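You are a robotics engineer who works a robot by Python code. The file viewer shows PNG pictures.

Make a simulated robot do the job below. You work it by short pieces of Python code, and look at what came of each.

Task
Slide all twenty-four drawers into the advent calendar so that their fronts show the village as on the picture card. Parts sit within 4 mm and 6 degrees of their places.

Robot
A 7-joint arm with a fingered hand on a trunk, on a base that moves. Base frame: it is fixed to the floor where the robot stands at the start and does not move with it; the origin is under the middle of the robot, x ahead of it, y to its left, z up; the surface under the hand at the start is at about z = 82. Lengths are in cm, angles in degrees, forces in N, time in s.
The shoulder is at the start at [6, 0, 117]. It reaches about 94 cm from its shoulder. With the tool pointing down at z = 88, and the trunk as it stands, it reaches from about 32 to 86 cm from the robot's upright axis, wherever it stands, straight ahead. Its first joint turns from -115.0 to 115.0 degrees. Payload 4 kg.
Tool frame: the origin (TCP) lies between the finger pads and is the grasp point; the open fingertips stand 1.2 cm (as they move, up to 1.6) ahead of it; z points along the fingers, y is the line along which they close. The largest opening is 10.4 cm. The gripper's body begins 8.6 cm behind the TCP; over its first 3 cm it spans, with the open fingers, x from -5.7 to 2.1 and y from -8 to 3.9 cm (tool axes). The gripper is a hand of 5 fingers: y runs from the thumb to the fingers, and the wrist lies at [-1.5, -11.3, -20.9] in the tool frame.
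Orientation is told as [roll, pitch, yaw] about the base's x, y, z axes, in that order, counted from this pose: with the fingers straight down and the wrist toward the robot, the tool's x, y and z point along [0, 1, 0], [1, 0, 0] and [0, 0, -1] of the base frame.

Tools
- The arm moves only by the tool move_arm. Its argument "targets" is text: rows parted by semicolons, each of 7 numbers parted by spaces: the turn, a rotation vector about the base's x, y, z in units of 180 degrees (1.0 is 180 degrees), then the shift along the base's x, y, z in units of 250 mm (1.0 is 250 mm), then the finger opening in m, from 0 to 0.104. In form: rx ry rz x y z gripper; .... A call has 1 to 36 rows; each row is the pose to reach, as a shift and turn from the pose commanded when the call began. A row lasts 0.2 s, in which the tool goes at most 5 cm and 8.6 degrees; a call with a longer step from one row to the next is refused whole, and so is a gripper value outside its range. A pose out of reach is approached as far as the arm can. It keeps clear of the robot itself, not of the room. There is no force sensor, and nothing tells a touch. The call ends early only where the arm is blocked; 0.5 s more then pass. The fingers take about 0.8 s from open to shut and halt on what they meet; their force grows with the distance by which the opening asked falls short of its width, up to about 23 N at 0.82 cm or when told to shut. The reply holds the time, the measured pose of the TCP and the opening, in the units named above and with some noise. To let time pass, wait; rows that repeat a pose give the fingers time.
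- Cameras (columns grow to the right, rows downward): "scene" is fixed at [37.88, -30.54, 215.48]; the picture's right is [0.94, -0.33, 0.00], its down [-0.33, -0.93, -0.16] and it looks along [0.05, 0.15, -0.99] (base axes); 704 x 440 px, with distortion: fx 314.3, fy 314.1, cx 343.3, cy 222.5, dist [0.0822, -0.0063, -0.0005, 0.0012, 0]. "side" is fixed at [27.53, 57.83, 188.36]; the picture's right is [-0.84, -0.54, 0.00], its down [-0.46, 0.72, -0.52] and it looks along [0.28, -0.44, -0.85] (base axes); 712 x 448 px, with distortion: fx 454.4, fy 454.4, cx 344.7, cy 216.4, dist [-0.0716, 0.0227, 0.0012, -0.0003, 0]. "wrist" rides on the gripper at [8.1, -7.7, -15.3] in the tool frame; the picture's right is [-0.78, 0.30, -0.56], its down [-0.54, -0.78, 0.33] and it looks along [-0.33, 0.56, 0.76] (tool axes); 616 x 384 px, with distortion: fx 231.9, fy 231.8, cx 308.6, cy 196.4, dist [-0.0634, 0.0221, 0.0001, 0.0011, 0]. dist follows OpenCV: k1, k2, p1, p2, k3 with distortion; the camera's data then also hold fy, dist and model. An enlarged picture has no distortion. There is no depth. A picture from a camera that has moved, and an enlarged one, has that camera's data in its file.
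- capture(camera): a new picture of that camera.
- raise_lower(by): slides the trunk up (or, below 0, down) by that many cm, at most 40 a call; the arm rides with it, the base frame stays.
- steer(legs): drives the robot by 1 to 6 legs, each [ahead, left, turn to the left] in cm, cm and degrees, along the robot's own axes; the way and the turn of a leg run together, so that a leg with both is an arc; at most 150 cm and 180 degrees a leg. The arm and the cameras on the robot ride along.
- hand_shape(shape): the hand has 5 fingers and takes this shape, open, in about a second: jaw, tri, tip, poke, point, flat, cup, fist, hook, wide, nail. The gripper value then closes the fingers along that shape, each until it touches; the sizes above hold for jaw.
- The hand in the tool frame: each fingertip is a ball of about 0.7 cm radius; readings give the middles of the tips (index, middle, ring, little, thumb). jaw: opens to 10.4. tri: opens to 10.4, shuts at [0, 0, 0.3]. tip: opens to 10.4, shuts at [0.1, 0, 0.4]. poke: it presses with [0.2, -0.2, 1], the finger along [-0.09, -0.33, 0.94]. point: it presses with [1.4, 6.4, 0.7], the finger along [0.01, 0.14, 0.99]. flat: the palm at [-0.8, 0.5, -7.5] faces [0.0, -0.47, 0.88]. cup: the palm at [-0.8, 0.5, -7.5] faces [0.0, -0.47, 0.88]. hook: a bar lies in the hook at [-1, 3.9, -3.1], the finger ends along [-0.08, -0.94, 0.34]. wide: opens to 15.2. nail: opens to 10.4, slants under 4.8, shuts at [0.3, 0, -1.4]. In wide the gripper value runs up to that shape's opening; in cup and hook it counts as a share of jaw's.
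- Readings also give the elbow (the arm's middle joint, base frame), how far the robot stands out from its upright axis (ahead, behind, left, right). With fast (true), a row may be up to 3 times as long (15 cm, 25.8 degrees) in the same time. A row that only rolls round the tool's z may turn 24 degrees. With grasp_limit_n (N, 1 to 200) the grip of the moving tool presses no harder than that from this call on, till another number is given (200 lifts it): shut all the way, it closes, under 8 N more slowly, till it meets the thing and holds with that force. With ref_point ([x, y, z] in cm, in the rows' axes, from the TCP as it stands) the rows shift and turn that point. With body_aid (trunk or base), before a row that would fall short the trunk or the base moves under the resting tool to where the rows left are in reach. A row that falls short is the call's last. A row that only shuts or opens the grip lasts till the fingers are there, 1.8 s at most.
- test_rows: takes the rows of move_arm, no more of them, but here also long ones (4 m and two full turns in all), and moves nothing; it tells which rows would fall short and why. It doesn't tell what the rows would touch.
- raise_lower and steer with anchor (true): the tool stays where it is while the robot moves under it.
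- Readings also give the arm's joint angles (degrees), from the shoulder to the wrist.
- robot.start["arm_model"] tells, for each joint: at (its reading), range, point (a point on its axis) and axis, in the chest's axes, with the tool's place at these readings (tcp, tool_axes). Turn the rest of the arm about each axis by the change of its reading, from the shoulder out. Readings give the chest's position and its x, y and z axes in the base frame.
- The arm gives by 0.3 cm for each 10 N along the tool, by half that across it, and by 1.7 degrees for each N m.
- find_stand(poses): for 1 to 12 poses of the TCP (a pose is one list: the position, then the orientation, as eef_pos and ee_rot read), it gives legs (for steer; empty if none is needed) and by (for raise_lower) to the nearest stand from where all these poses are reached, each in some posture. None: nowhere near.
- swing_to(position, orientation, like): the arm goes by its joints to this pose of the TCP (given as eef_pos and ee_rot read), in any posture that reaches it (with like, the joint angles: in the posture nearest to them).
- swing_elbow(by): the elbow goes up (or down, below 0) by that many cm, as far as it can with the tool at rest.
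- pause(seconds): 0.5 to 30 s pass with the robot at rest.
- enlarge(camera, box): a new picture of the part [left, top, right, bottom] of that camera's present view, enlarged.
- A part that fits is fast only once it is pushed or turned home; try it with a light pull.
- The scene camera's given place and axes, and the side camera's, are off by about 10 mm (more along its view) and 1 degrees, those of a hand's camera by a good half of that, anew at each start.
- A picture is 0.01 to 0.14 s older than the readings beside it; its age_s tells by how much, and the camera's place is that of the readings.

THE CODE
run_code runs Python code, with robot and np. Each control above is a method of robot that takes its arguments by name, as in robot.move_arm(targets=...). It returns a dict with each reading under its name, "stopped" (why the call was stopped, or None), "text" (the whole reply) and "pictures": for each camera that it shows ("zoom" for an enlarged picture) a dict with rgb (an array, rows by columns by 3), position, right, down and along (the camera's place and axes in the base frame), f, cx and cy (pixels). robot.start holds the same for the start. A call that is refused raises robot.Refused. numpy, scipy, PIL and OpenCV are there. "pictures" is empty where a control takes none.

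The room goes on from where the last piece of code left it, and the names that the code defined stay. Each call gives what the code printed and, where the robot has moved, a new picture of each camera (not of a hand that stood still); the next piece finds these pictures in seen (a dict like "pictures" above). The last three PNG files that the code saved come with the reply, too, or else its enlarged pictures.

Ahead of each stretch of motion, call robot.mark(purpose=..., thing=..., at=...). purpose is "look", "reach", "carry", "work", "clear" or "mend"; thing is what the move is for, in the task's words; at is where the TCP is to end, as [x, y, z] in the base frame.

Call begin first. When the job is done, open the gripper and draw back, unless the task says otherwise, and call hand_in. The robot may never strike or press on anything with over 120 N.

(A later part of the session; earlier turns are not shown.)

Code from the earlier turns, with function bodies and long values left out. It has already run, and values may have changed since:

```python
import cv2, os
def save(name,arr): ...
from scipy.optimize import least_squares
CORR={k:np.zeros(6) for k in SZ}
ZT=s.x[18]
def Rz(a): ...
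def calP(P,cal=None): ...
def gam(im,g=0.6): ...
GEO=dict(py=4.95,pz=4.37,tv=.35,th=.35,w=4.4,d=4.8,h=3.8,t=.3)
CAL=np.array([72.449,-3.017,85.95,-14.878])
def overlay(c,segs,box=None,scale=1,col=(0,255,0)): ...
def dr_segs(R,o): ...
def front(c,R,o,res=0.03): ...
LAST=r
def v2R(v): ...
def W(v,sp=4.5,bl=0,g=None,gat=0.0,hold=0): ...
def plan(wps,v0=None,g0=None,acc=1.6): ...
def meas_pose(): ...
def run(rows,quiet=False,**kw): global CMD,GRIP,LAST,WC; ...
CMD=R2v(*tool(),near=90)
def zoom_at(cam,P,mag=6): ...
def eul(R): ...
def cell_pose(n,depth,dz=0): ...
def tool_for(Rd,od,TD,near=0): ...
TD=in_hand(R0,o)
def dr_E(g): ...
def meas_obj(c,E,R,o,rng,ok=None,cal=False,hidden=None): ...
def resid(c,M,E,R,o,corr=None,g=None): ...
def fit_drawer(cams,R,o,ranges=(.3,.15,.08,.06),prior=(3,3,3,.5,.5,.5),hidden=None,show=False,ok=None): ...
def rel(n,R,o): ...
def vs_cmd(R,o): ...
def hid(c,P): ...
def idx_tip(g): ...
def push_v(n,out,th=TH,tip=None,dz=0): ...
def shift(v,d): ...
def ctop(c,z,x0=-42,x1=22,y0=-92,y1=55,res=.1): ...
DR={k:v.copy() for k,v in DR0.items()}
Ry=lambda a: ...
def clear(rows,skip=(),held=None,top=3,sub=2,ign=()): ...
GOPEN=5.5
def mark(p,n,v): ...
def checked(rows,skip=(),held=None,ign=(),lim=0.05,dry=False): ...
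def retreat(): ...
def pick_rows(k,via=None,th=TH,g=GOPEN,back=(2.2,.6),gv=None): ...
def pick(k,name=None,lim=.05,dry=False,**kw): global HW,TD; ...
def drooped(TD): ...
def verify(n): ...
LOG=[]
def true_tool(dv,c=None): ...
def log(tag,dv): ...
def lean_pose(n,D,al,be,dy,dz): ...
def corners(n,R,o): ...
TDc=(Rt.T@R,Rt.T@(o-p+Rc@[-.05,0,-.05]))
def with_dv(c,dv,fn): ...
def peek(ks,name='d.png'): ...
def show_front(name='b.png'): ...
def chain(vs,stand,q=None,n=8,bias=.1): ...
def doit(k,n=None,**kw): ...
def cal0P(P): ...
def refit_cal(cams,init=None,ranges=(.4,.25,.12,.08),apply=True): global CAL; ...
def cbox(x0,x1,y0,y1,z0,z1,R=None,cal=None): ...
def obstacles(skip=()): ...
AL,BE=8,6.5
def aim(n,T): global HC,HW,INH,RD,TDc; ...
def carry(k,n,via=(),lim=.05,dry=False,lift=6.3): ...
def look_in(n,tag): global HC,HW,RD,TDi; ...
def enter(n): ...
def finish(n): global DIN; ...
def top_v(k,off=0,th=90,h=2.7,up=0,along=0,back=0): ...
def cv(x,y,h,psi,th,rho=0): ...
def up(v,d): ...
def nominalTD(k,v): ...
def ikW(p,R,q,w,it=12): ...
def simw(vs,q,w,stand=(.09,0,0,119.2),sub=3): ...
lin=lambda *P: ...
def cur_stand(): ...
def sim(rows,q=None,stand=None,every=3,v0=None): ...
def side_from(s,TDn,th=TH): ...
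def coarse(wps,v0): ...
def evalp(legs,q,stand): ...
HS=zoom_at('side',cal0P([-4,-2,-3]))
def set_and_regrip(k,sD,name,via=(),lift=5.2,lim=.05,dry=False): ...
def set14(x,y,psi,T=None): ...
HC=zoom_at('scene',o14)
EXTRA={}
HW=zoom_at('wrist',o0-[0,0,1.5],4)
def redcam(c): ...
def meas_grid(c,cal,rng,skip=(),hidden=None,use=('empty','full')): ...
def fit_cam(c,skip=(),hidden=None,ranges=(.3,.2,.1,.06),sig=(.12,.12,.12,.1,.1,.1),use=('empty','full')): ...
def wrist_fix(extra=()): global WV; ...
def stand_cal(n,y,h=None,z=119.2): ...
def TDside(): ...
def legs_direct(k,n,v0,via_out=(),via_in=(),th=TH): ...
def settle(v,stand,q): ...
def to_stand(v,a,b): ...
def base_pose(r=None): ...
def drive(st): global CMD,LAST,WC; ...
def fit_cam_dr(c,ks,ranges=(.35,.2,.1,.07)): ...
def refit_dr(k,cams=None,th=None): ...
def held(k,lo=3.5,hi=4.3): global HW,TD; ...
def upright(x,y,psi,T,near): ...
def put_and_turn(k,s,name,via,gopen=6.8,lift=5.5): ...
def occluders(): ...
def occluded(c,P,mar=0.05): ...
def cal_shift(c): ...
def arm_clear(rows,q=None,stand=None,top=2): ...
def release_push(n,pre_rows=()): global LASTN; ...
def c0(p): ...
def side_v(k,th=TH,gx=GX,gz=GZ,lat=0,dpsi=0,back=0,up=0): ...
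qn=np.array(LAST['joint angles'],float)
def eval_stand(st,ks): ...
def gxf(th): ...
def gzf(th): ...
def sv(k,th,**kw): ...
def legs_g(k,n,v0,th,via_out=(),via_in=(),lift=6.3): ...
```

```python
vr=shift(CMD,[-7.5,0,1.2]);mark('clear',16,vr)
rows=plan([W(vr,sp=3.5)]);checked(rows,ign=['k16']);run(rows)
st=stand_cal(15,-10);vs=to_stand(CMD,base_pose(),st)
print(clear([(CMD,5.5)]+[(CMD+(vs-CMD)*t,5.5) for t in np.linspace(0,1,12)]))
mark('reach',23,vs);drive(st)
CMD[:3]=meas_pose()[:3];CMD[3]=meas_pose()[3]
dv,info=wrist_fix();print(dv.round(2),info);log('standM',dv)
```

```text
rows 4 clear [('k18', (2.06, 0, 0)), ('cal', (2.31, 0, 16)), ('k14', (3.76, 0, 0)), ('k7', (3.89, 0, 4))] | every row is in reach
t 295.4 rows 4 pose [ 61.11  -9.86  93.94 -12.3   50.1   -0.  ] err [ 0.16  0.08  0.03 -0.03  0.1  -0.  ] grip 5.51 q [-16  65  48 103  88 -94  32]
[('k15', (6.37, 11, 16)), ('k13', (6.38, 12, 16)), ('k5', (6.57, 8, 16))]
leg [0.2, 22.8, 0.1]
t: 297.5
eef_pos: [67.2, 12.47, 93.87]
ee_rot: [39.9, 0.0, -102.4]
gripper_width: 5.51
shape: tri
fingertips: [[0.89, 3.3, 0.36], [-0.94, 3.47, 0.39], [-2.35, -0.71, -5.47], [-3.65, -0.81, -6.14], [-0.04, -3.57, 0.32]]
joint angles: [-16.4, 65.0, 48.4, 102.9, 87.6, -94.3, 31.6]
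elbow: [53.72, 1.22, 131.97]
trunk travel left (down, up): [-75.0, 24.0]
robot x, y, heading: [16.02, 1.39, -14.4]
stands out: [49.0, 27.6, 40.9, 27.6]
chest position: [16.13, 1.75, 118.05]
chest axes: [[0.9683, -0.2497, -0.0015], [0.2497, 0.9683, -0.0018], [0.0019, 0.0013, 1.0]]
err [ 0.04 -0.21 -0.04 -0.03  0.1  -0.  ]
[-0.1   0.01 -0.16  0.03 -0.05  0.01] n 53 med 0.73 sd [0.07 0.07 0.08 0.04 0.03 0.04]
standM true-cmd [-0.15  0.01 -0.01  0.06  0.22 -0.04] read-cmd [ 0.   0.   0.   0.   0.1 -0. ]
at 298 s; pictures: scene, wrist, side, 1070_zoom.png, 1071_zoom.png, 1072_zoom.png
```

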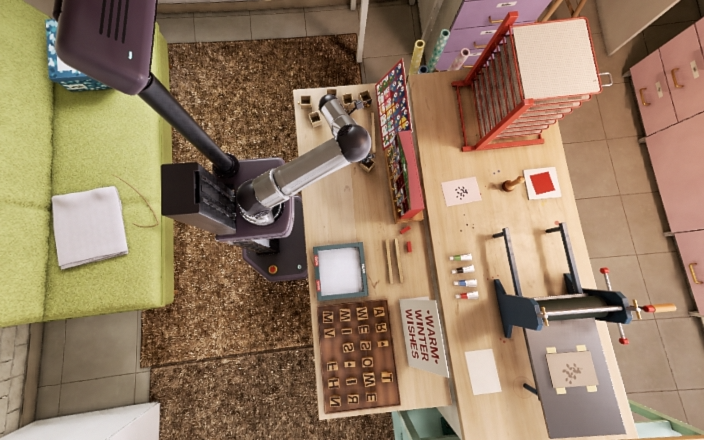

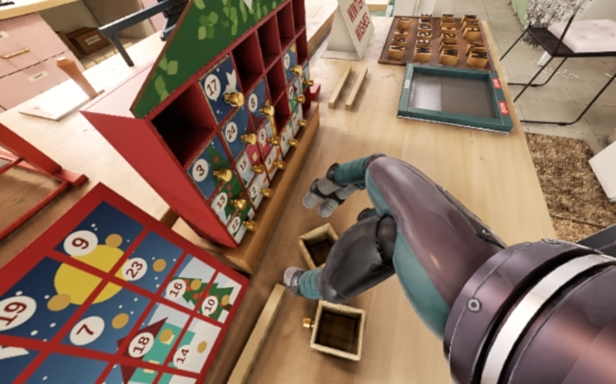

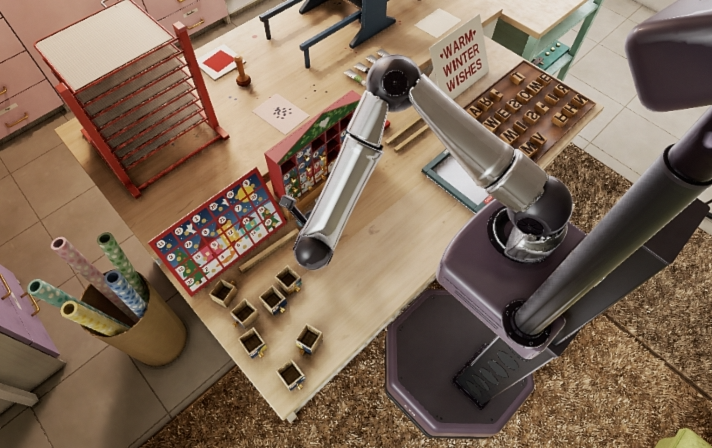

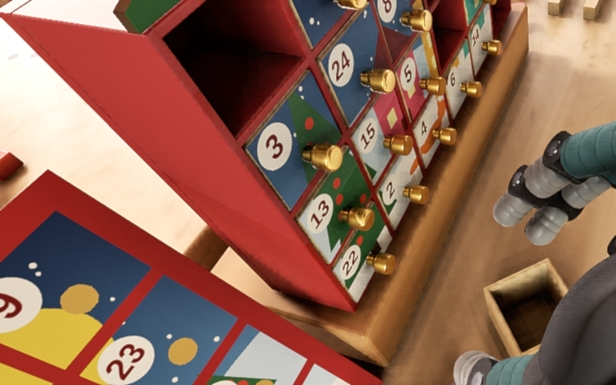

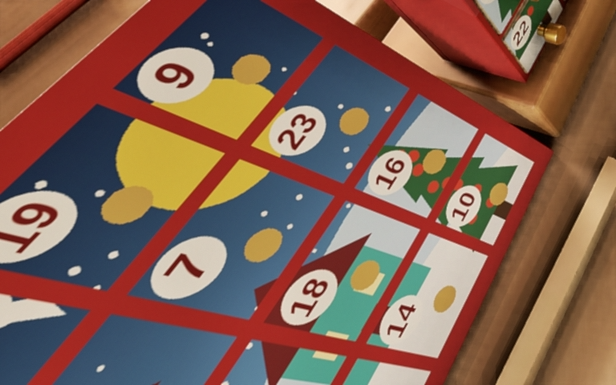

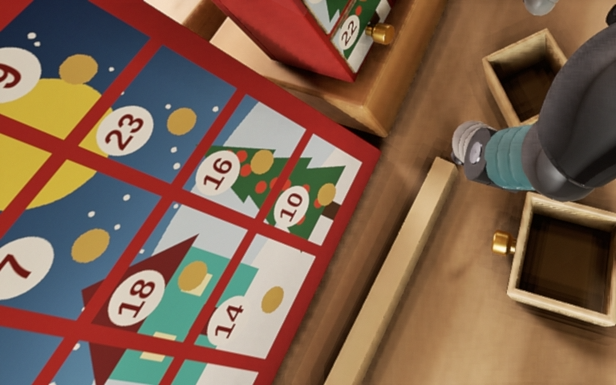

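```python
print('cal shift',cal_shift(zoom_at('scene',calP([0,0,10])))[0].round(2))
c=zoom_at('wrist',np.r_[DR['23'][:2],ZT-1.5],5);print(DR['23']);refit_dr('23',[(c,dv)]);print(DR['23'])
save('b.png',with_dv(c,dv,lambda:cv2.resize(gam(front(c,Rz(DR['23'][2]),np.r_[DR['23'][:2],ZT]),.7),(428,385))))
g23=sv('23',80)
via=[W(cv(-13,16.5,11.5,85,72),bl=14)]
rows=pick('23',name=23,via=via,gv=g23,back=(.2,.1),dry=True);q=sim(rows,every=3);print(arm_clear(rows))
```

```text
cal shift [ 0.01 -0.   -0.01]
[ 64.223  18.228 171.034]
refit 23 [0.1 0.  0.1] [ 0.04 -0.02  0.  ] wrist:11/0.22 sd [0.3  0.3  0.17 0.01 0.01 0.04]
[ 64.181  18.251 171.13 ]
rows 29 clear [('12', (0.79, 28, 33)), ('10kn', (0.85, 28, 0)), ('10', (1.27, 28, 4)), ('k17', (1.32, 28, 113))] | every row is in reach
    0 [ 67.  13.  94. -10.  50.   0.] [-16.  65.  48. 104.  86. -93.  30.] 0.0
    3 [66. 13. 94.  9. 55.  0.] [-11.  60.  49. 114.  76. -84.  20.] 0.0
    6 [66. 14. 94. 31. 60.  0.] [ -5.  56.  48. 122.  64. -71.   7.] 0.0
    9 [65. 15. 94. 53. 65.  0.] [  1.  51.  47. 127.  52. -56.  -8.] 0.0
    12 [64. 16. 93. 76. 70.  0.] [  6.  48.  45. 127.  41. -40. -22.] 0.0
    15 [64. 16. 93. 98. 73.  0.] [ 10.  48.  43. 123.  28. -22. -35.] 0.0
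    18 [ 64.  17.  93. 121.  75.   0.] [ 13.  51.  43. 116.  15.  -4. -46.] 0.0
    21 [ 65.  17.  93. 143.  77.   0.] [ 14.  56.  45. 107.   5.  14. -57.] 0.0
    24 [ 65.  18.  92. 166.  80.   0.] [ 12.  61.  47.  96.  -3.  32. -69.] 0.0
    27 [ 65.  18.  87. 171.  80.   0.] [ 10.  69.  45.  92.  -7.  32. -74.] 0.0
    29 [ 65.  18.  85. 171.  80.   0.] [  9.  72.  44.  91.  -8.  30. -75.] 0.0
[('gable2', (1.6, 25)), ('cal', (1.7, 29))]
at 298 s; pictures: scene, wrist, side, c.png, b.png
```

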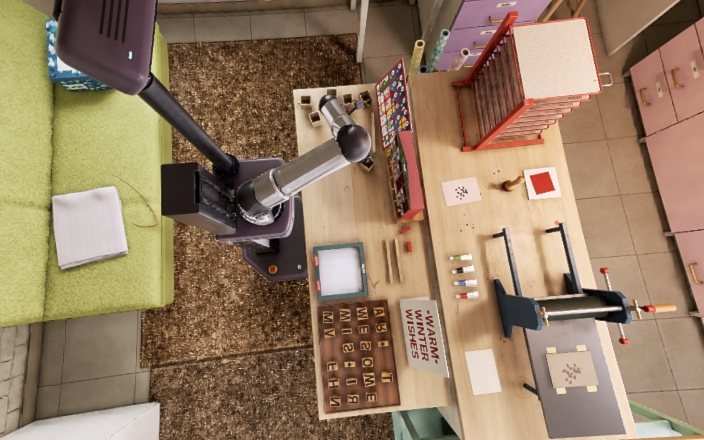

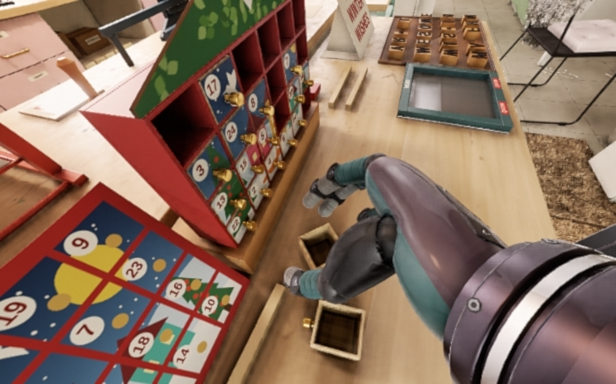

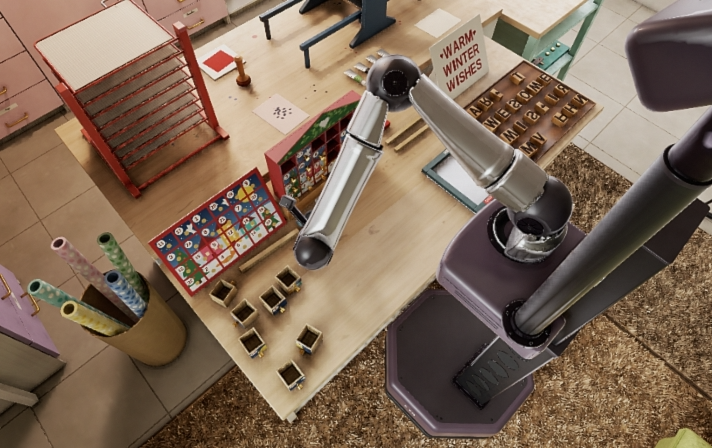

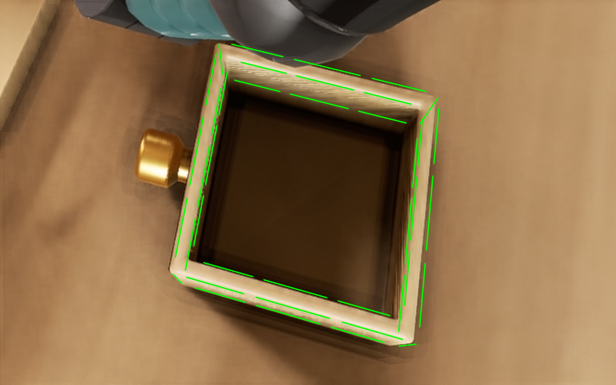

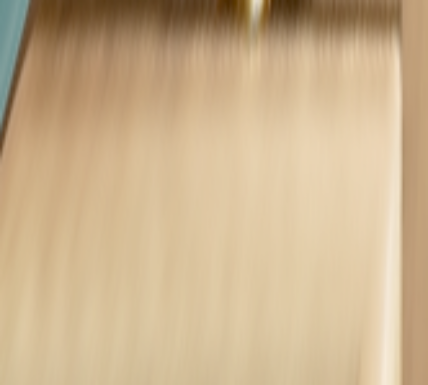

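```python
g23=sv('23',81)
via=[W(cv(-13.5,16.5,11,85,76),bl=14)]
pick('23',name=23,via=via,gv=g23,back=(0,0))
rows=carry('23',23,via=[W(cv(-13.5,6,12,85,76),bl=14)],dry=True);sim(rows,every=3);print(arm_clear(rows))
```

```text
rows 29 clear [('12', (0.77, 28, 33)), ('10kn', (0.85, 28, 0)), ('10', (1.29, 28, 4)), ('table', (1.47, 28, 29))] | every row is in reach
t 305.1 rows 31 pose [ 65.06  18.17  84.32 171.    80.9   -0.  ] err [-0.19  0.09 -0.31 -0.13 -0.1  -0.  ] grip 4.06 q [  6  69  39  93   3  28 -84]
held [ 0.1  1.  -0.5] [-0.12 -0.09 -0.03] TD [ 0.95 -0.03 -1.22] wrist:15/0.24 sd [0.22 0.15 0.23 0.01 0.02 0.04] [[0.81, 2.75, 0.35], [-0.92, 2.73, 0.37]] [-0.02, -2.81, 0.34]
rows 30 clear [('cal', (0.61, 29, 'held')), ('12', (1.7, 0, 30)), ('k7', (2.09, 29, 0)), ('10kn', (2.17, 0, 0))] | every row is in reach
    0 [ 65.  18.  86. 171.  81.   0.] [  6.  67.  40.  93.   3.  30. -83.] 0.0
    3 [ 65.  17.  91. 163.  81.   0.] [ 10.  58.  42.  99.   8.  28. -77.] 0.0
    6 [ 64.  14.  92. 141.  79.   0.] [ 18.  53.  43. 112.  16.  11. -70.] 0.0
    9 [ 62.  11.  93. 118.  78.   0.] [ 26.  50.  47. 123.  25.  -7. -62.] 0.0
    12 [61.  7. 94. 95. 77.  0.] [ 32.  49.  52. 131.  32. -24. -51.] 0.0
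    15 [61.  3. 95. 72. 75.  0.] [ 34.  47.  54. 135.  41. -39. -39.] 0.0
    18 [61. -1. 96. 49. 74.  0.] [ 33.  45.  55. 135.  54. -51. -28.] 0.0
    21 [62. -5. 97. 26. 74.  0.] [ 31.  44.  56. 132.  69. -60. -20.] 0.0
    24 [62. -9. 98.  3. 73.  0.] [ 29.  45.  55. 125.  83. -69. -13.] 0.0
    27 [ 63. -13.  98. -17.  72.   0.] [ 28.  47.  53. 116.  94. -76.  -8.] 0.0
    29 [ 66. -14.  98. -18.  72.   0.] [ 27.  50.  52. 110.  94. -77. -10.] 0.0
[('gable', (2.1, 0)), ('gable2', (2.1, 1))]
at 305 s; pictures: scene, wrist, side, a.png
```

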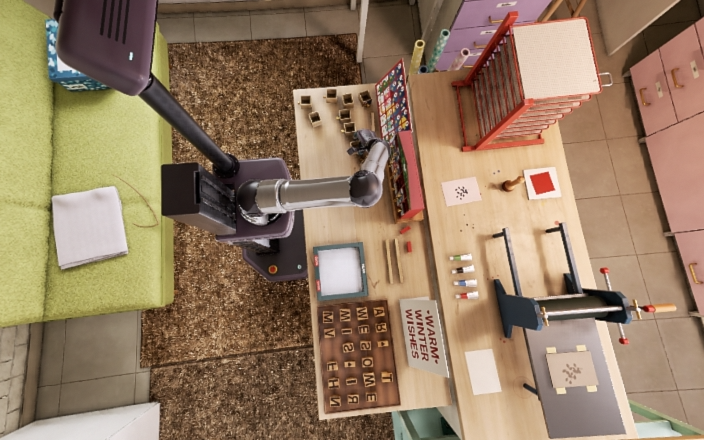

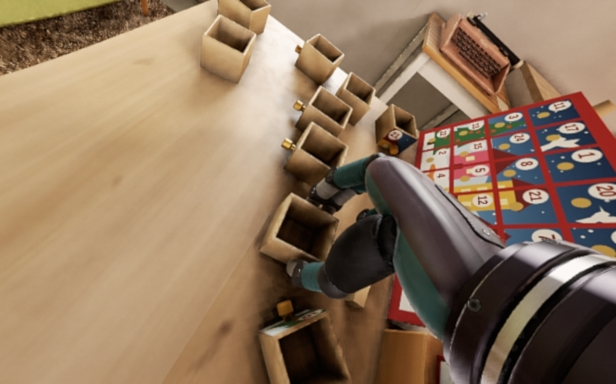

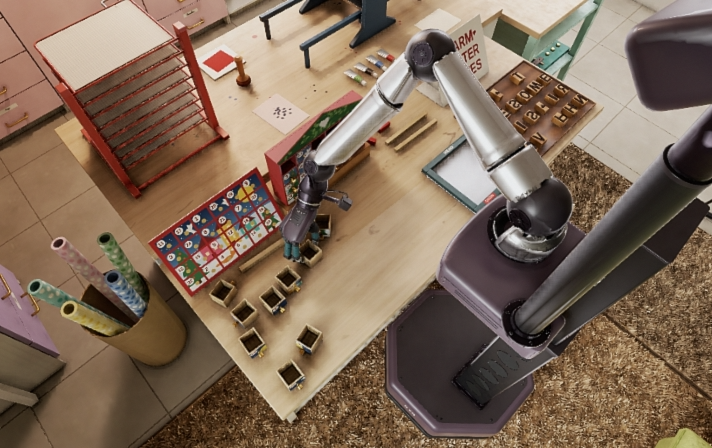

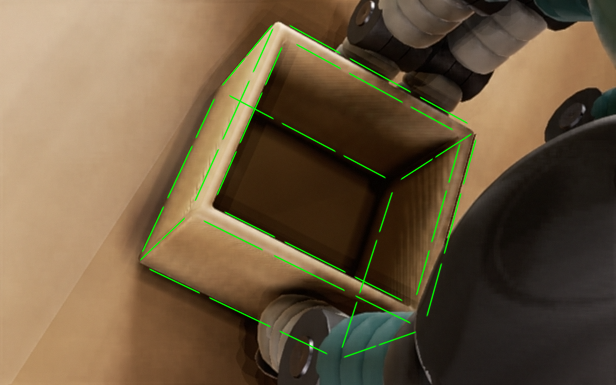

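```python
def tipx(T,p=(.9,2.6,.4)): return float((T[0].T@(np.array(p)-T[1]))[0]+GEO['d']/2)
print('index',tipx(TD),'middle',tipx(TD,(-.9,2.6,.4)),'thumb',tipx(TD,(0,-2.8,.3)))
g2=CMD.copy();g2[:3]+=Rz(DR['23'][2])@[-.36,0,.05]
mark('mend',23,g2)
run([(CMD.copy(),5.0),(g2,5.0),(g2,0.)],grasp_limit_n=10)
DR['23'][:2]+=(Rz(DR['23'][2])@[-.12,-.09,0])[:2]
held('23');print('index',tipx(TD),'middle',tipx(TD,(-.9,2.6,.4)),'thumb',tipx(TD,(0,-2.8,.3)))
```

```text
index 2.6512172277620354 middle 0.8788017610426349 thumb 1.7068243016746056
t 307.5 rows 3 pose [ 65.45  18.1   84.57 171.    80.9   -0.  ] err [-0.16  0.07 -0.11 -0.13 -0.1  -0.  ] grip 3.98 q [  6  69  39  92   3  29 -84]
held [ 0.3  1.4 -0.9] [0.02 0.02 0.09] TD [ 1.24  0.01 -1.04] wrist:12/0.31 sd [0.2  0.46 0.24 0.01 0.01 0.03] [[0.81, 2.75, 0.35], [-0.92, 2.73, 0.37]] [0.01, -2.71, 0.34]
index 2.3669823112700685 middle 0.5975257420326112 thumb 1.3799523511970393
at 307 s; pictures: scene, wrist, side, a.png
```

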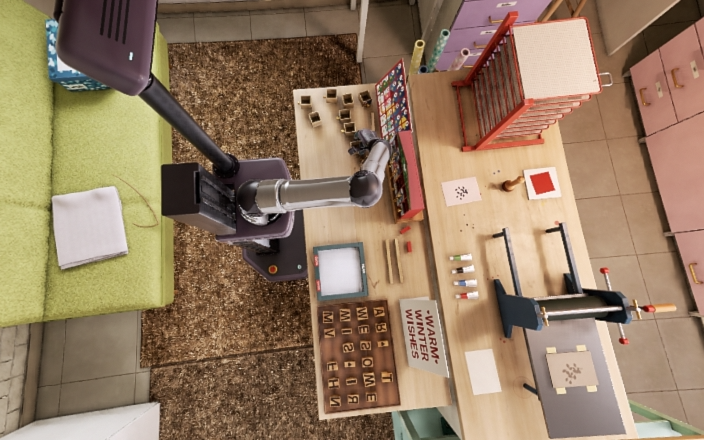

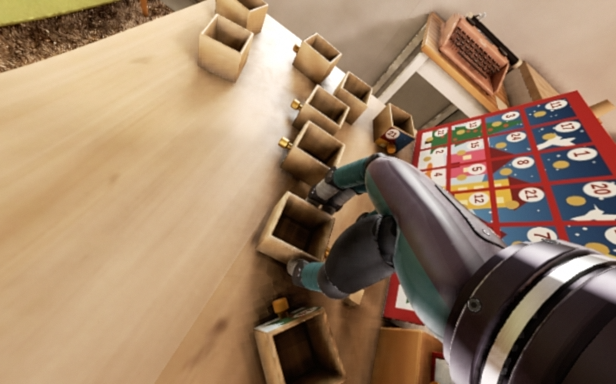

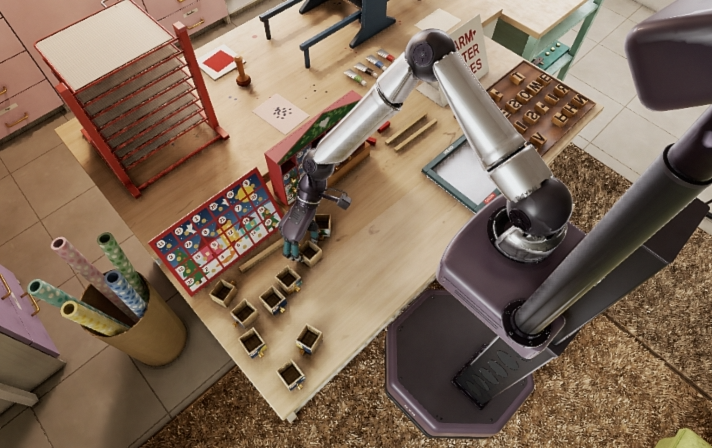

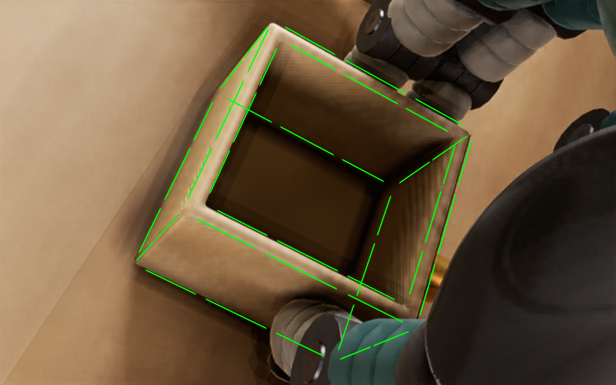

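```python
via=[W(cv(-13.5,6,12,85,76),bl=14)]
rows=carry('23',23,via=via,dry=True);T=drooped(TD)
checked(rows,['23'],TD);mark('carry',23,tool_for(*cell_pose(23,1.65),T));run(rows);D23=DR.pop('23')
try: aim(23,T)
except Exception as e: print('aim failed',repr(e))
save('b.png',gam(zoom_at('scene',cell_pose(23,-1)[1]).rgb,.8));save('c.png',gam(zoom_at('side',cell_pose(23,-1)[1]).rgb,.8))
```

```text
rows 30 clear [('cal', (0.61, 29, 'held')), ('12', (1.85, 0, 30)), ('gable', (1.93, 0, 113)), ('gable2', (1.93, 0, 113))] | every row is in reach
rows 30 clear [('cal', (0.61, 29, 'held')), ('12', (1.85, 0, 30)), ('gable', (1.93, 0, 113)), ('gable2', (1.93, 0, 113))] | every row is in reach
t 314.1 rows 30 pose [ 65.7  -14.18  98.25 -17.9   71.5   -0.5 ] err [-0.14  0.03  0.01  0.03  0.33 -0.09] grip 3.81 q [ 26  48  49 111  95 -75 -10]
aim failed TypeError("'NoneType' object is not subscriptable")
at 314 s; pictures: scene, wrist, side, b.png, c.png
```

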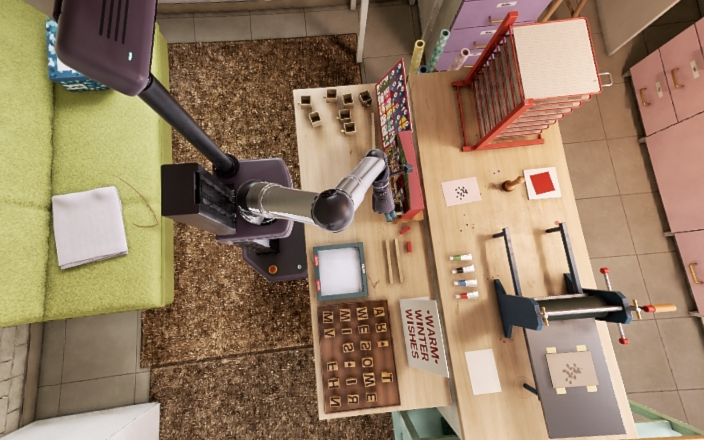

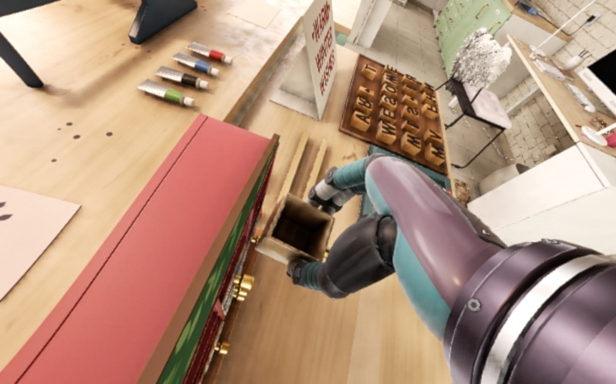

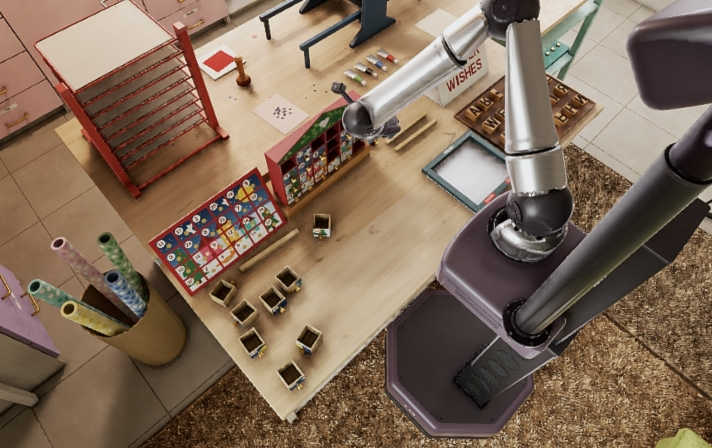

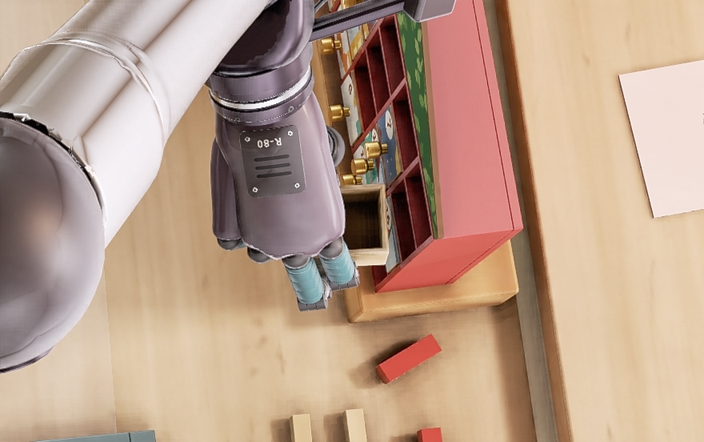

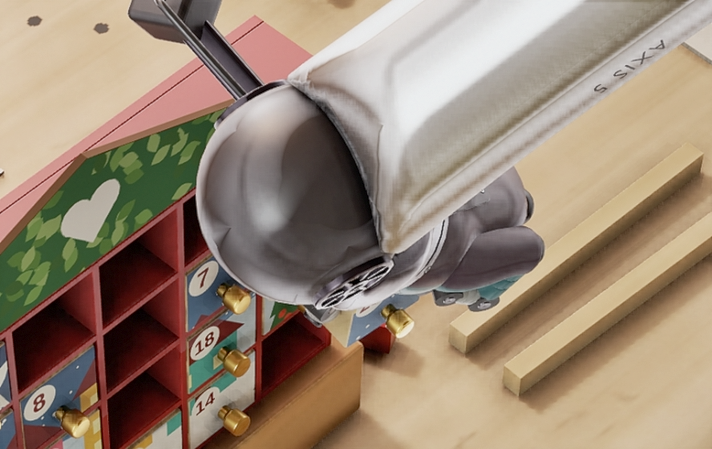

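```python
def steep_look(n,T,tag,inside=False):
    global HW,HC,HS,RD,INH,TDc
    Hs=zoom_at('wrist',CMD[:3]+v2R(CMD)@T[1]-[0,0,1.5],4.4);HW=Hs
    p,Rt=true_tool(np.zeros(6),HW);Rd,od=Rt@T[0],Rt@T[1]+p
    R,o,info=fit_drawer([(HW,None)],Rd,od,hidden=hid);print('wrist',rel(n,R,o).round(2),info,'slip',eul(Rd.T@R).round(1),((o-od)@Rd).round(2))
    Tn=(Rt.T@R,Rt.T@(o-p))
    HC=zoom_at('scene',o);HS=zoom_at('side',o);DE=dr_E(GEO);t=np.zeros(3)
    for rng in(.25,.12,.07):
        Ms=[(c,meas_obj(c,DE,R,o+t,rng,hidden=lambda c,P:hid(c,P))) for c in(HC,HS)]
        f=lambda x:np.concatenate([resid(c,M,DE,R,o+x,CORR[c.name]) for c,M in Ms if M]+[x/.12])
        s=least_squares(f,t,loss='cauchy');t=s.x
    sd=np.sqrt(np.diag(np.linalg.inv(s.jac.T@s.jac)))
    print(tag,'edges',[(c.name,len(M['ek']) if M else 0) for c,M in Ms],'res',f(t).round(1),'shift',(t@Rz(CAL[3])).round(2),'sd',sd.round(2))
    o=o+t;print('rel',rel(n,R,o).round(2),'corners',corners(n,R,o).round(2).tolist(),'calendar',cal_shift(HC)[0].round(2))
    RD=(R,o);save('a.png',overlay(HW,dr_segs(R,o-t)))
    def crop(c,s=3):
        im=overlay(c,dr_segs(R,o)[1::3],scale=s);u=(c.proj(o-[0,0,1.9])*s).astype(int);return im[max(0,u[1]-250):u[1]+250,max(0,u[0]-300):u[0]+300]
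    save('b.png',crop(HC));save('c.png',crop(HS))
    return Tn,p+t
Tn,pt=steep_look(23,T,'pre');print('true-cmd',((pt-CMD[:3])@Rz(CAL[3])).round(2))
```

```text
wrist [-1.17 -0.09  0.1  -0.68 -7.36 -6.15] wrist:11/0.12 sd [0.25 0.45 0.22 0.01 0.01 0.03] slip [-0.5  0.3  0.2] [ 0.02  0.04 -0.04]
pre edges [('scene', 6), ('side', 4)] res [-0.2  0.8  0.6 -0.6  0.6 -0.8  0.2 -0.1  0.8 -0.5 -0.   0.  -0.4] shift [-0.01  0.   -0.04] sd [0.02 0.02 0.04]
rel [-1.18 -0.09  0.06 -0.68 -7.36 -6.15] corners [[-0.7, 0.19, 0.08], [-1.17, -0.09, 0.13], [-1.18, 0.1, 0.02], [-1.65, 0.01, -0.03]] calendar [0.   0.   0.03]
true-cmd [-0.09 -0.03 -0.04]
at 314 s; pictures: a.png, b.png, c.png
```

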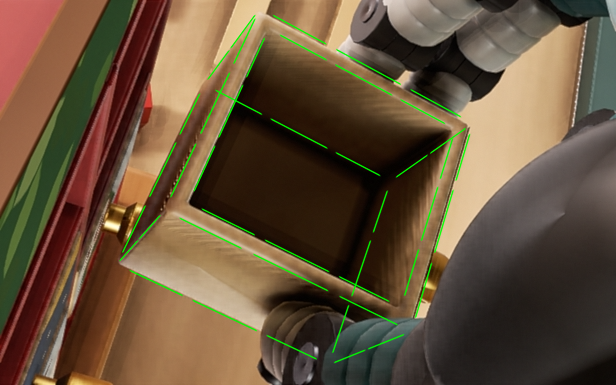

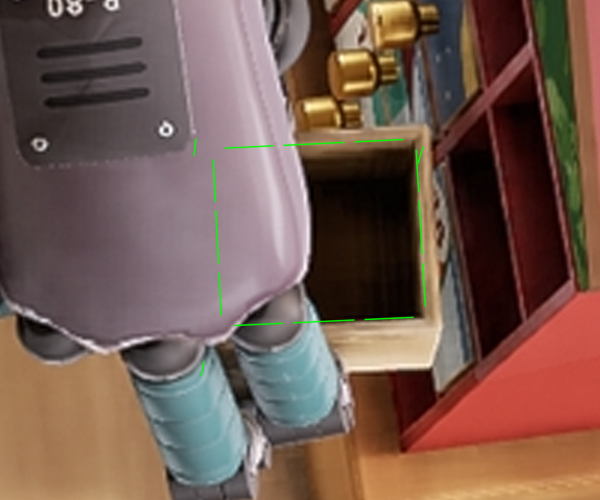

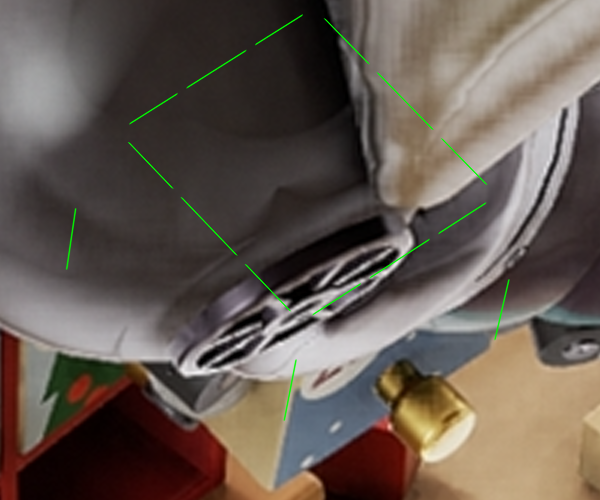

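```python
n=23;INH=Tn;R,o=RD;TDc=vs_cmd(R,o-.5*(pt-CMD[:3]))
def funnel(n):
    D0=corners(n,*RD)[0,0]
    P=[(max(-.1,D0+.05),AL,BE,.25,.28),(.24,AL,BE,.24,.26),(.34,AL,BE,-.16,-.24),(.55,3,2.5,-.14,-.22),(.95,1.5,1,-.06,-.12)]
    vs=[tool_for(*lean_pose(n,*x),TDc) for x in P]
    return plan([W(vs[0],sp=.45,bl=.06),W(vs[1],sp=.35,bl=.05),W(vs[2],sp=.35,bl=.05),W(vs[3],sp=2.2,bl=.1),W(vs[4],sp=1.)])
rows=funnel(23);print(clear(rows,top=4));run(rows)
Ti,pi_=steep_look(23,INH,'in');print('true-cmd',((pi_-CMD[:3])@Rz(CAL[3])).round(2))
```

```text
[('cal', (0.89, 7, 15)), ('k7', (1.12, 7, 0)), ('gable', (2.13, 7, 65)), ('gable2', (2.84, 7, 12))]
t 316.1 rows 8 pose [ 67.63 -14.83  98.41 -12.7   77.2    0.4 ] err [-0.14 -0.04  0.02  0.02  0.18  0.08] grip 3.85 q [ 27  49  50 106  97 -74 -23]
wrist [ 0.85 -0.04 -0.04  0.32 -2.02 -1.53] wrist:4/0.01 sd [2.14 2.51 1.67 0.15 0.12 0.32] slip [ 0.1 -0.2 -0.4] [-0.01 -0.03 -0.01]
in edges [('scene', 0), ('side', 6)] res [ 1.1 -0.2  1.2  1.6 -0.3 -0.3  0.2  0.5 -0.3] shift [ 0.01  0.07 -0.03] sd [0.05 0.08 0.11]
rel [ 0.86  0.03 -0.07  0.32 -2.02 -1.53] corners [[0.99, 0.0, -0.03], [0.87, 0.08, -0.05], [0.85, 0.02, 0.1], [0.73, 0.06, 0.12]] calendar [ 0.02 -0.    0.01]
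true-cmd [-0.04 -0.02  0.02]
at 316 s; pictures: scene, wrist, side, a.png, b.png, c.png
```

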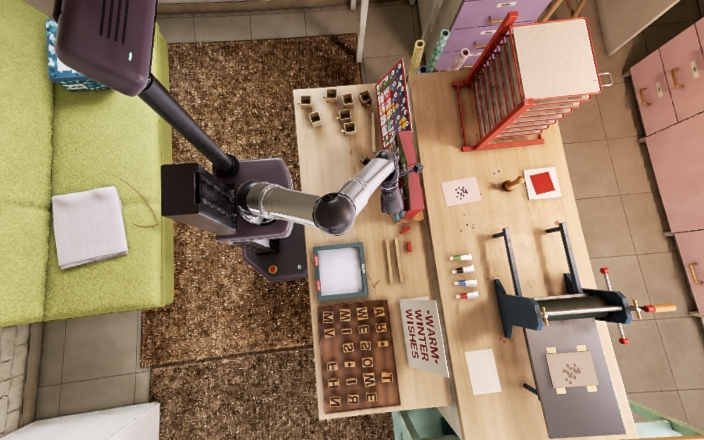

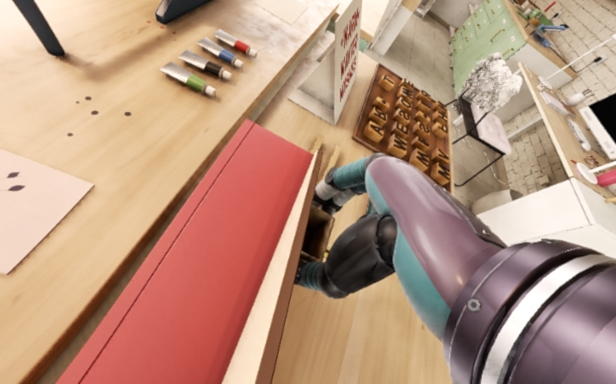

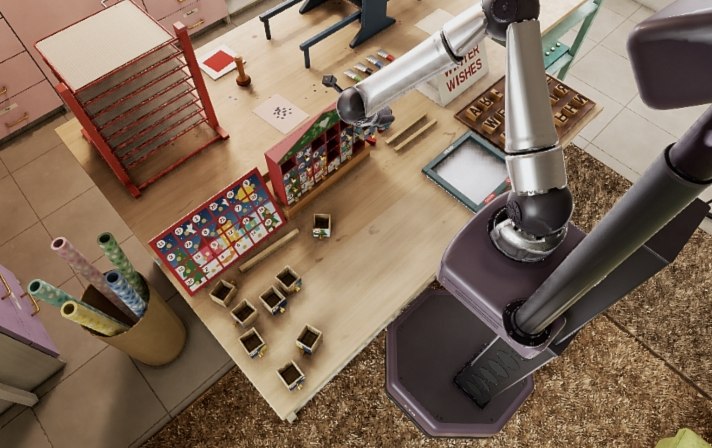

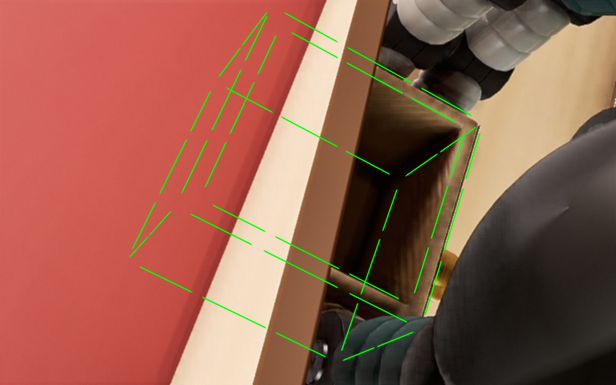

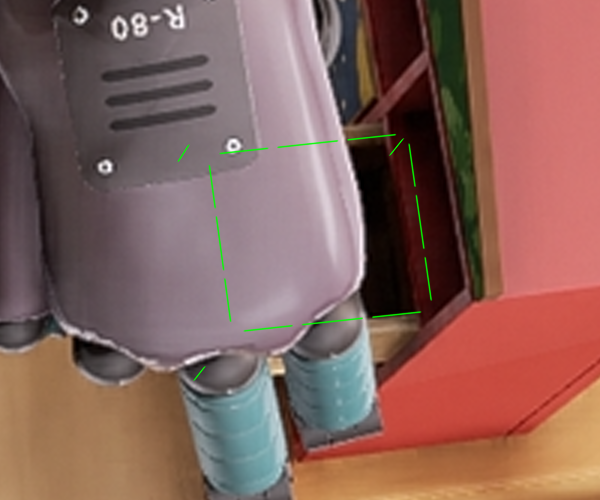

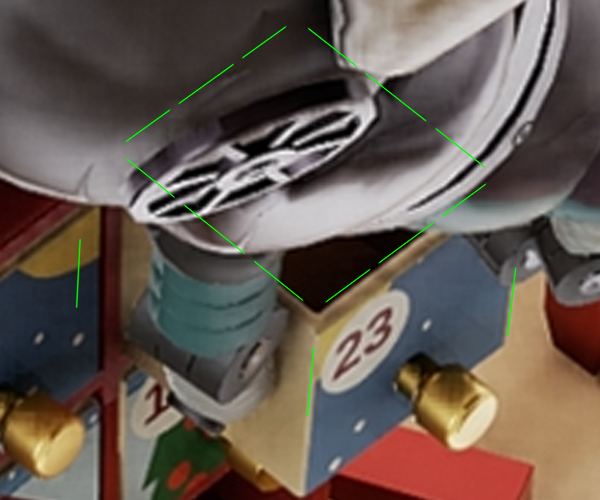

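```python
R,o=RD;TDi=vs_cmd(R,o-.5*(pi_-CMD[:3]))
for tag,e in(('23 pre',[-.09,-.03,-.04]),('23 in',[-.04,-.02,.02])): LOG.append((tag,CMD.copy(),np.r_[e,0,0,0],np.zeros(6),np.array(LAST['joint angles']),LAST['chest position']))
DIN=1.65;vin=tool_for(*lean_pose(23,DIN,1.0,0,.045,.0),TDi);out=GEO['d']-DIN
p0=push_v(23,out+1.2,dz=-.2);b=shift(vin,[-5.2,0,-.3]);b[3:]=(vin[3:]+p0[3:])/2
rows=plan([W(b,sp=2.2,bl=1.8),W(p0,sp=1.5,bl=.7),W(push_v(23,out+.3,dz=-.2),sp=.9)],vin,GOPEN)
Rd,od=cell_pose(23,DIN);EXTRA['d']=(od-[0,0,2.05],Rd,np.array([2.4,2.2,2.05]));EXTRA['dk']=(od+Rd@[-3.1,0,-2.8],Rd,np.array([.7,.55,.6]))
print(clear([(vin,3.9),(vin,5.5)]+rows,top=5));print(clear([(vin,5.5)]+rows,top=5));EXTRA.pop('d');EXTRA.pop('dk')
finish(23)
```

```text
[('dk', (0.29, 12, 16)), ('k7', (0.3, 0, 0)), ('cal', (0.43, 1, 16)), ('d', (0.53, 2, 0)), ('gable', (1.2, 1, 66))]
[('dk', (0.29, 11, 16)), ('k7', (0.3, 0, 0)), ('cal', (0.43, 0, 16)), ('d', (0.53, 1, 0)), ('gable', (1.2, 0, 66))]
DIN 1.65
t 321.3 rows 15 pose [ 67.91 -11.31  97.16 -12.4   50.3   -0.  ] err [-0.38  0.15  0.16 -0.13  0.3  -0.  ] grip 5.47 q [ 19  51  44 120  71 -75  21]
stands out 23 [('wrist', 0.04, 5), ('scene', -0.02, 5), ('side', 0.12, 3)] calendar [ 0.01  0.01 -0.03]
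at 321 s; pictures: scene, wrist, side, c.png
```

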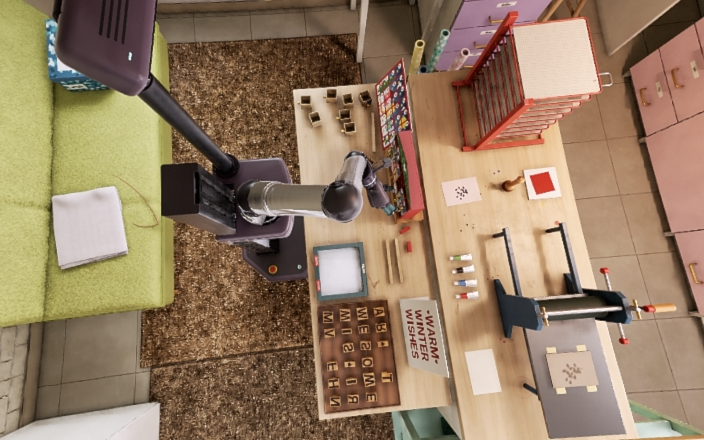

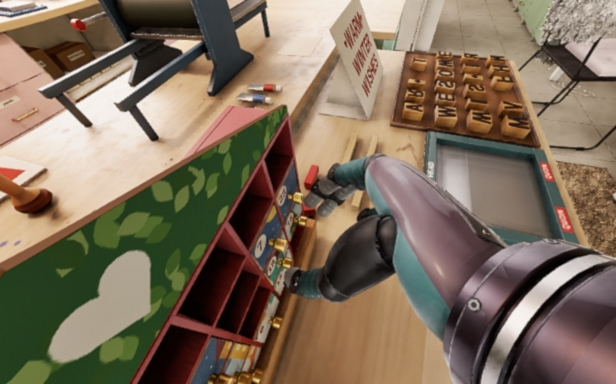

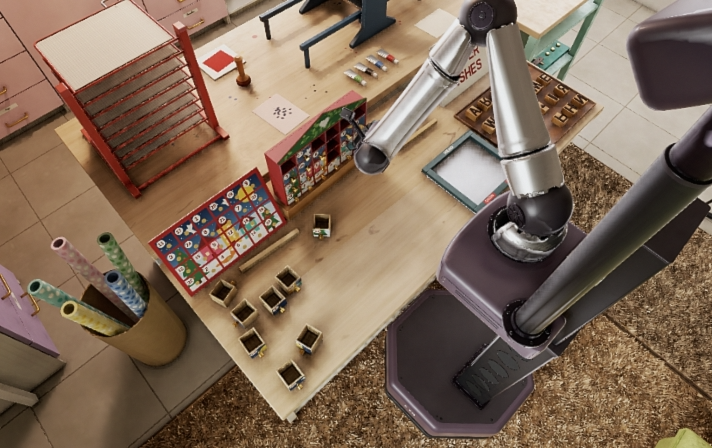

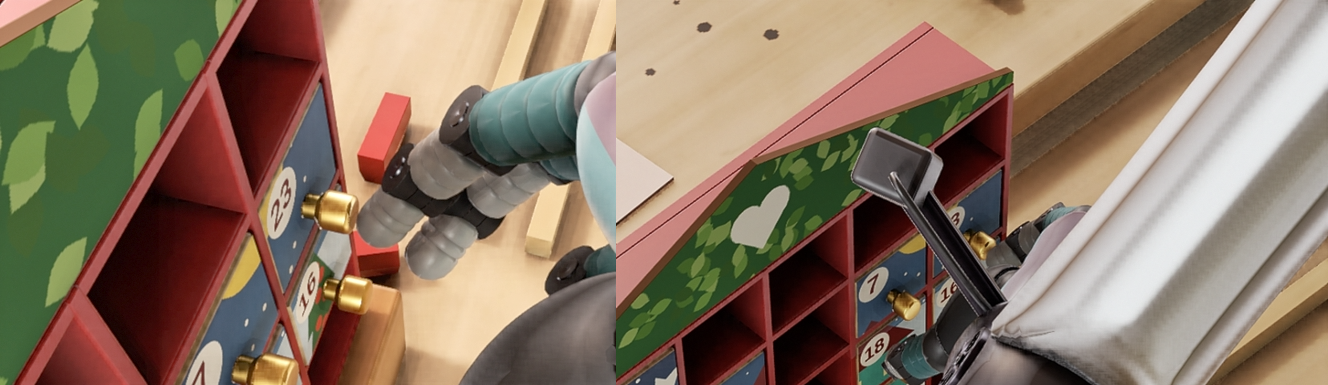

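```python
c=zoom_at('side',np.r_[DR['10'][:2],ZT-1.5]);c2=zoom_at('scene',np.r_[DR['10'][:2],ZT-1.5]);refit_dr('10',[(c,None),(c2,None)])
rows=pick('10',dry=True);q=sim(rows,every=0);print(arm_clear(rows))
pick('10');show_front();print('index',tipx(TD),'middle',tipx(TD,(-.9,2.6,.4)))
rows=carry('10',10,dry=True);sim(rows,every=0);print(arm_clear(rows))
```

```text
refit 10 [ 0.   0.1 -0. ] [-0.06 -0.02  0.06] side:15/0.24 scene:3/0.09 sd [0.24 0.27 0.28 0.03 0.03 0.06]
rows 12 clear [('table', (0.85, 11, 29)), ('stick', (1.61, 11, 1)), ('k7', (4.46, 0, 0)), ('cal', (4.87, 0, 16))] | every row is in reach
    end [ -21.   86.   47.   69.  109. -104.   50.] max err 0.0 max step 9.0 margin [ 91.  68.  96.  27.  52.   7. 121.]
[('gable', (10.0, 12)), ('cal', (10.4, 12))]
rows 12 clear [('table', (0.85, 11, 29)), ('stick', (1.61, 11, 1)), ('k7', (4.46, 0, 0)), ('cal', (4.87, 0, 16))] | every row is in reach
t 325.4 rows 14 pose [ 65.28  10.8   84.58 -59.1   49.8   -0.2 ] err [-0.17 -0.04  0.22 -0.07 -0.2  -0.2 ] grip 3.85 q [-25  81  38  71 117 -98  48]
held [-0.2  0.8  0.4] [-0.08 -0.12  0.04] TD [ 2.01 -0.14  0.01] wrist:18/0.40 sd [0.18 0.18 0.18 0.01 0.01 0.02] [[0.82, 2.43, 0.37], [-0.81, 2.65, 0.34]] [-0.06, -2.94, 0.35]
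index 1.782824728858957 middle 0.41870079194921495
rows 11 clear [('cal', (0.61, 10, 'held')), ('k16', (1.1, 10, 'held')), ('table', (2.07, 0, 28)), ('k14', (2.11, 8, 'held'))] | every row is in reach
    end [ -1.  60.  18. 119.  64. -71.  52.] max err 0.0 max step 12.0 margin [ 87.  75. 108.  30.  45.  14. 117.]
[('gable', (11.2, 0)), ('cal', (11.7, 0))]
at 325 s; pictures: scene, wrist, side, c.png, a.png, b.png
```

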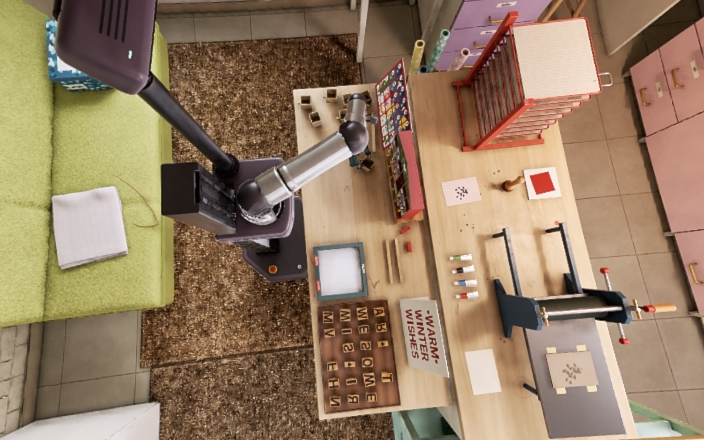

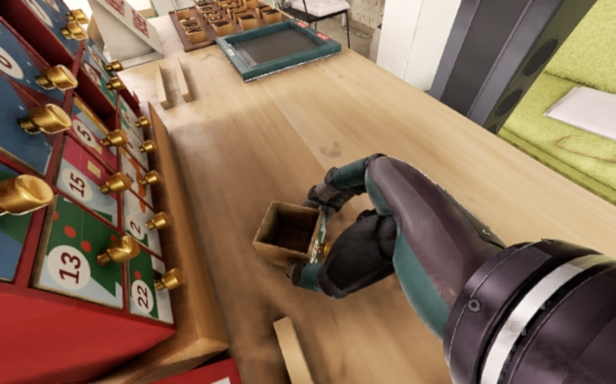

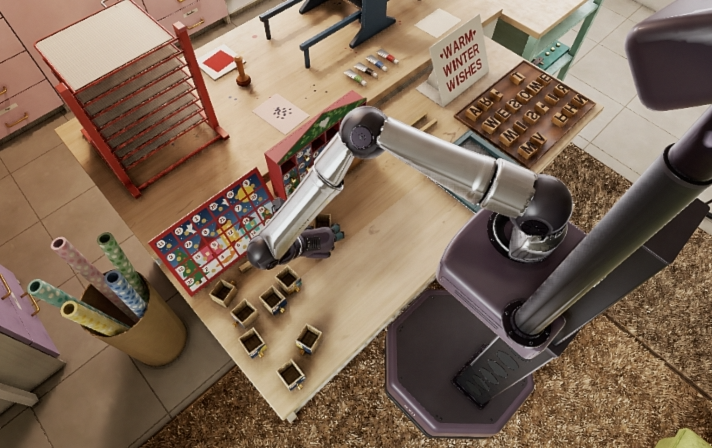

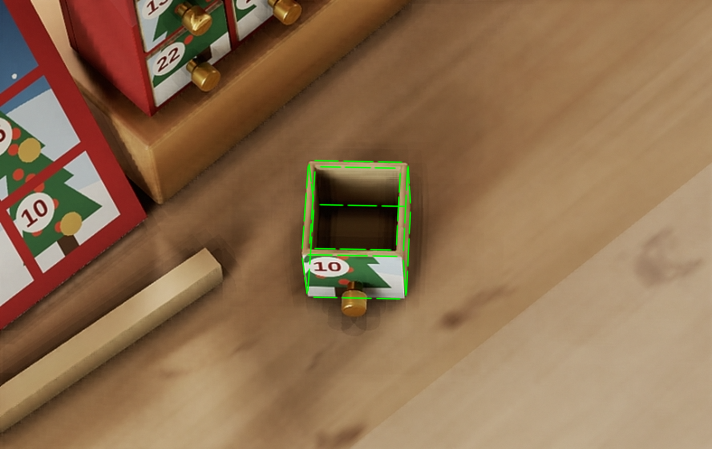

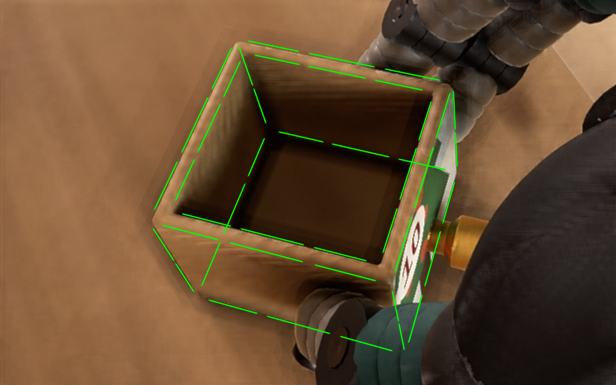

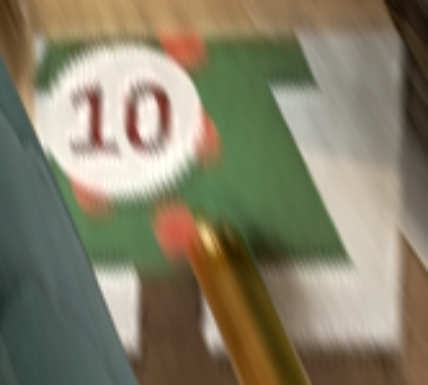

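```python
carry('10',10);enter(10);finish(10)
```

```text
rows 11 clear [('cal', (0.61, 10, 'held')), ('k16', (1.1, 10, 'held')), ('table', (2.07, 0, 28)), ('k14', (2.11, 8, 'held'))] | every row is in reach
t 328.1 rows 11 pose [ 65.27 -14.17  89.49 -19.2   41.     0.1 ] err [-0.06 -0.01 -0.02  0.07  0.02 -0.02] grip 3.71 q [ -1  60  18 120  64 -71  53]
cam [ 0.02  0.04 -0.04 -0.08  0.   -0.07] n 16 med 0.76 sd [0.09 0.12 0.11 0.04 0.03 0.03]
10 pre true-cmd [-0.12 -0.03 -0.04  0.03  0.09  0.12] read-cmd [-0.06 -0.03 -0.02  0.07  0.02 -0.02]
wrist [-1.18 -0.07  0.12  0.07 -8.19 -5.9 ] wrist:18/0.23 sd [0.17 0.17 0.15 0.01 0.01 0.02] slip [ 0.  -0.3  0.6] [ 0.03  0.03 -0.01]
both  [-1.17 -0.08  0.11  0.07 -8.23 -5.88] wrist:18/0.23 scene:10/0.55 sd [0.16 0.17 0.15 0.01 0.01 0.01] lead corner [-0.67  0.16  0.16]
10 in true-cmd [-0.06 -0.03  0.07  0.    0.14  0.07] read-cmd [-0.11 -0.07 -0.01 -0.1   0.09  0.08]
in [ 0.85  0.01 -0.08 -0.19 -1.13 -1.39] wrist:10/0.37 scene:12/0.36 sd [0.34 0.21 0.25 0.01 0.01 0.02] slip [-0.2  0.3 -0.4] [ 0.01 -0.05 -0.02] [[0.95, 0.04, -0.05], [0.84, 0.04, -0.04], [0.87, 0.02, 0.12], [0.76, 0.06, 0.11]] calendar [ 0.03  0.03 -0.13]
DIN 2.1
t 334.3 rows 10 pose [ 68.05 -11.37  88.39 -12.3   50.1   -0.  ] err [-0.24  0.09  0.02 -0.03  0.1  -0.  ] grip 5.56 q [ -1  58  20 116  67 -63  37]
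stands out 10 [('wrist', 0.04, 5), ('scene', 0.03, 5), ('side', 0.01, 3)] calendar [ 0.04  0.04 -0.23]
at 334 s; pictures: scene, wrist, side, a.png, b.png, c.png
```

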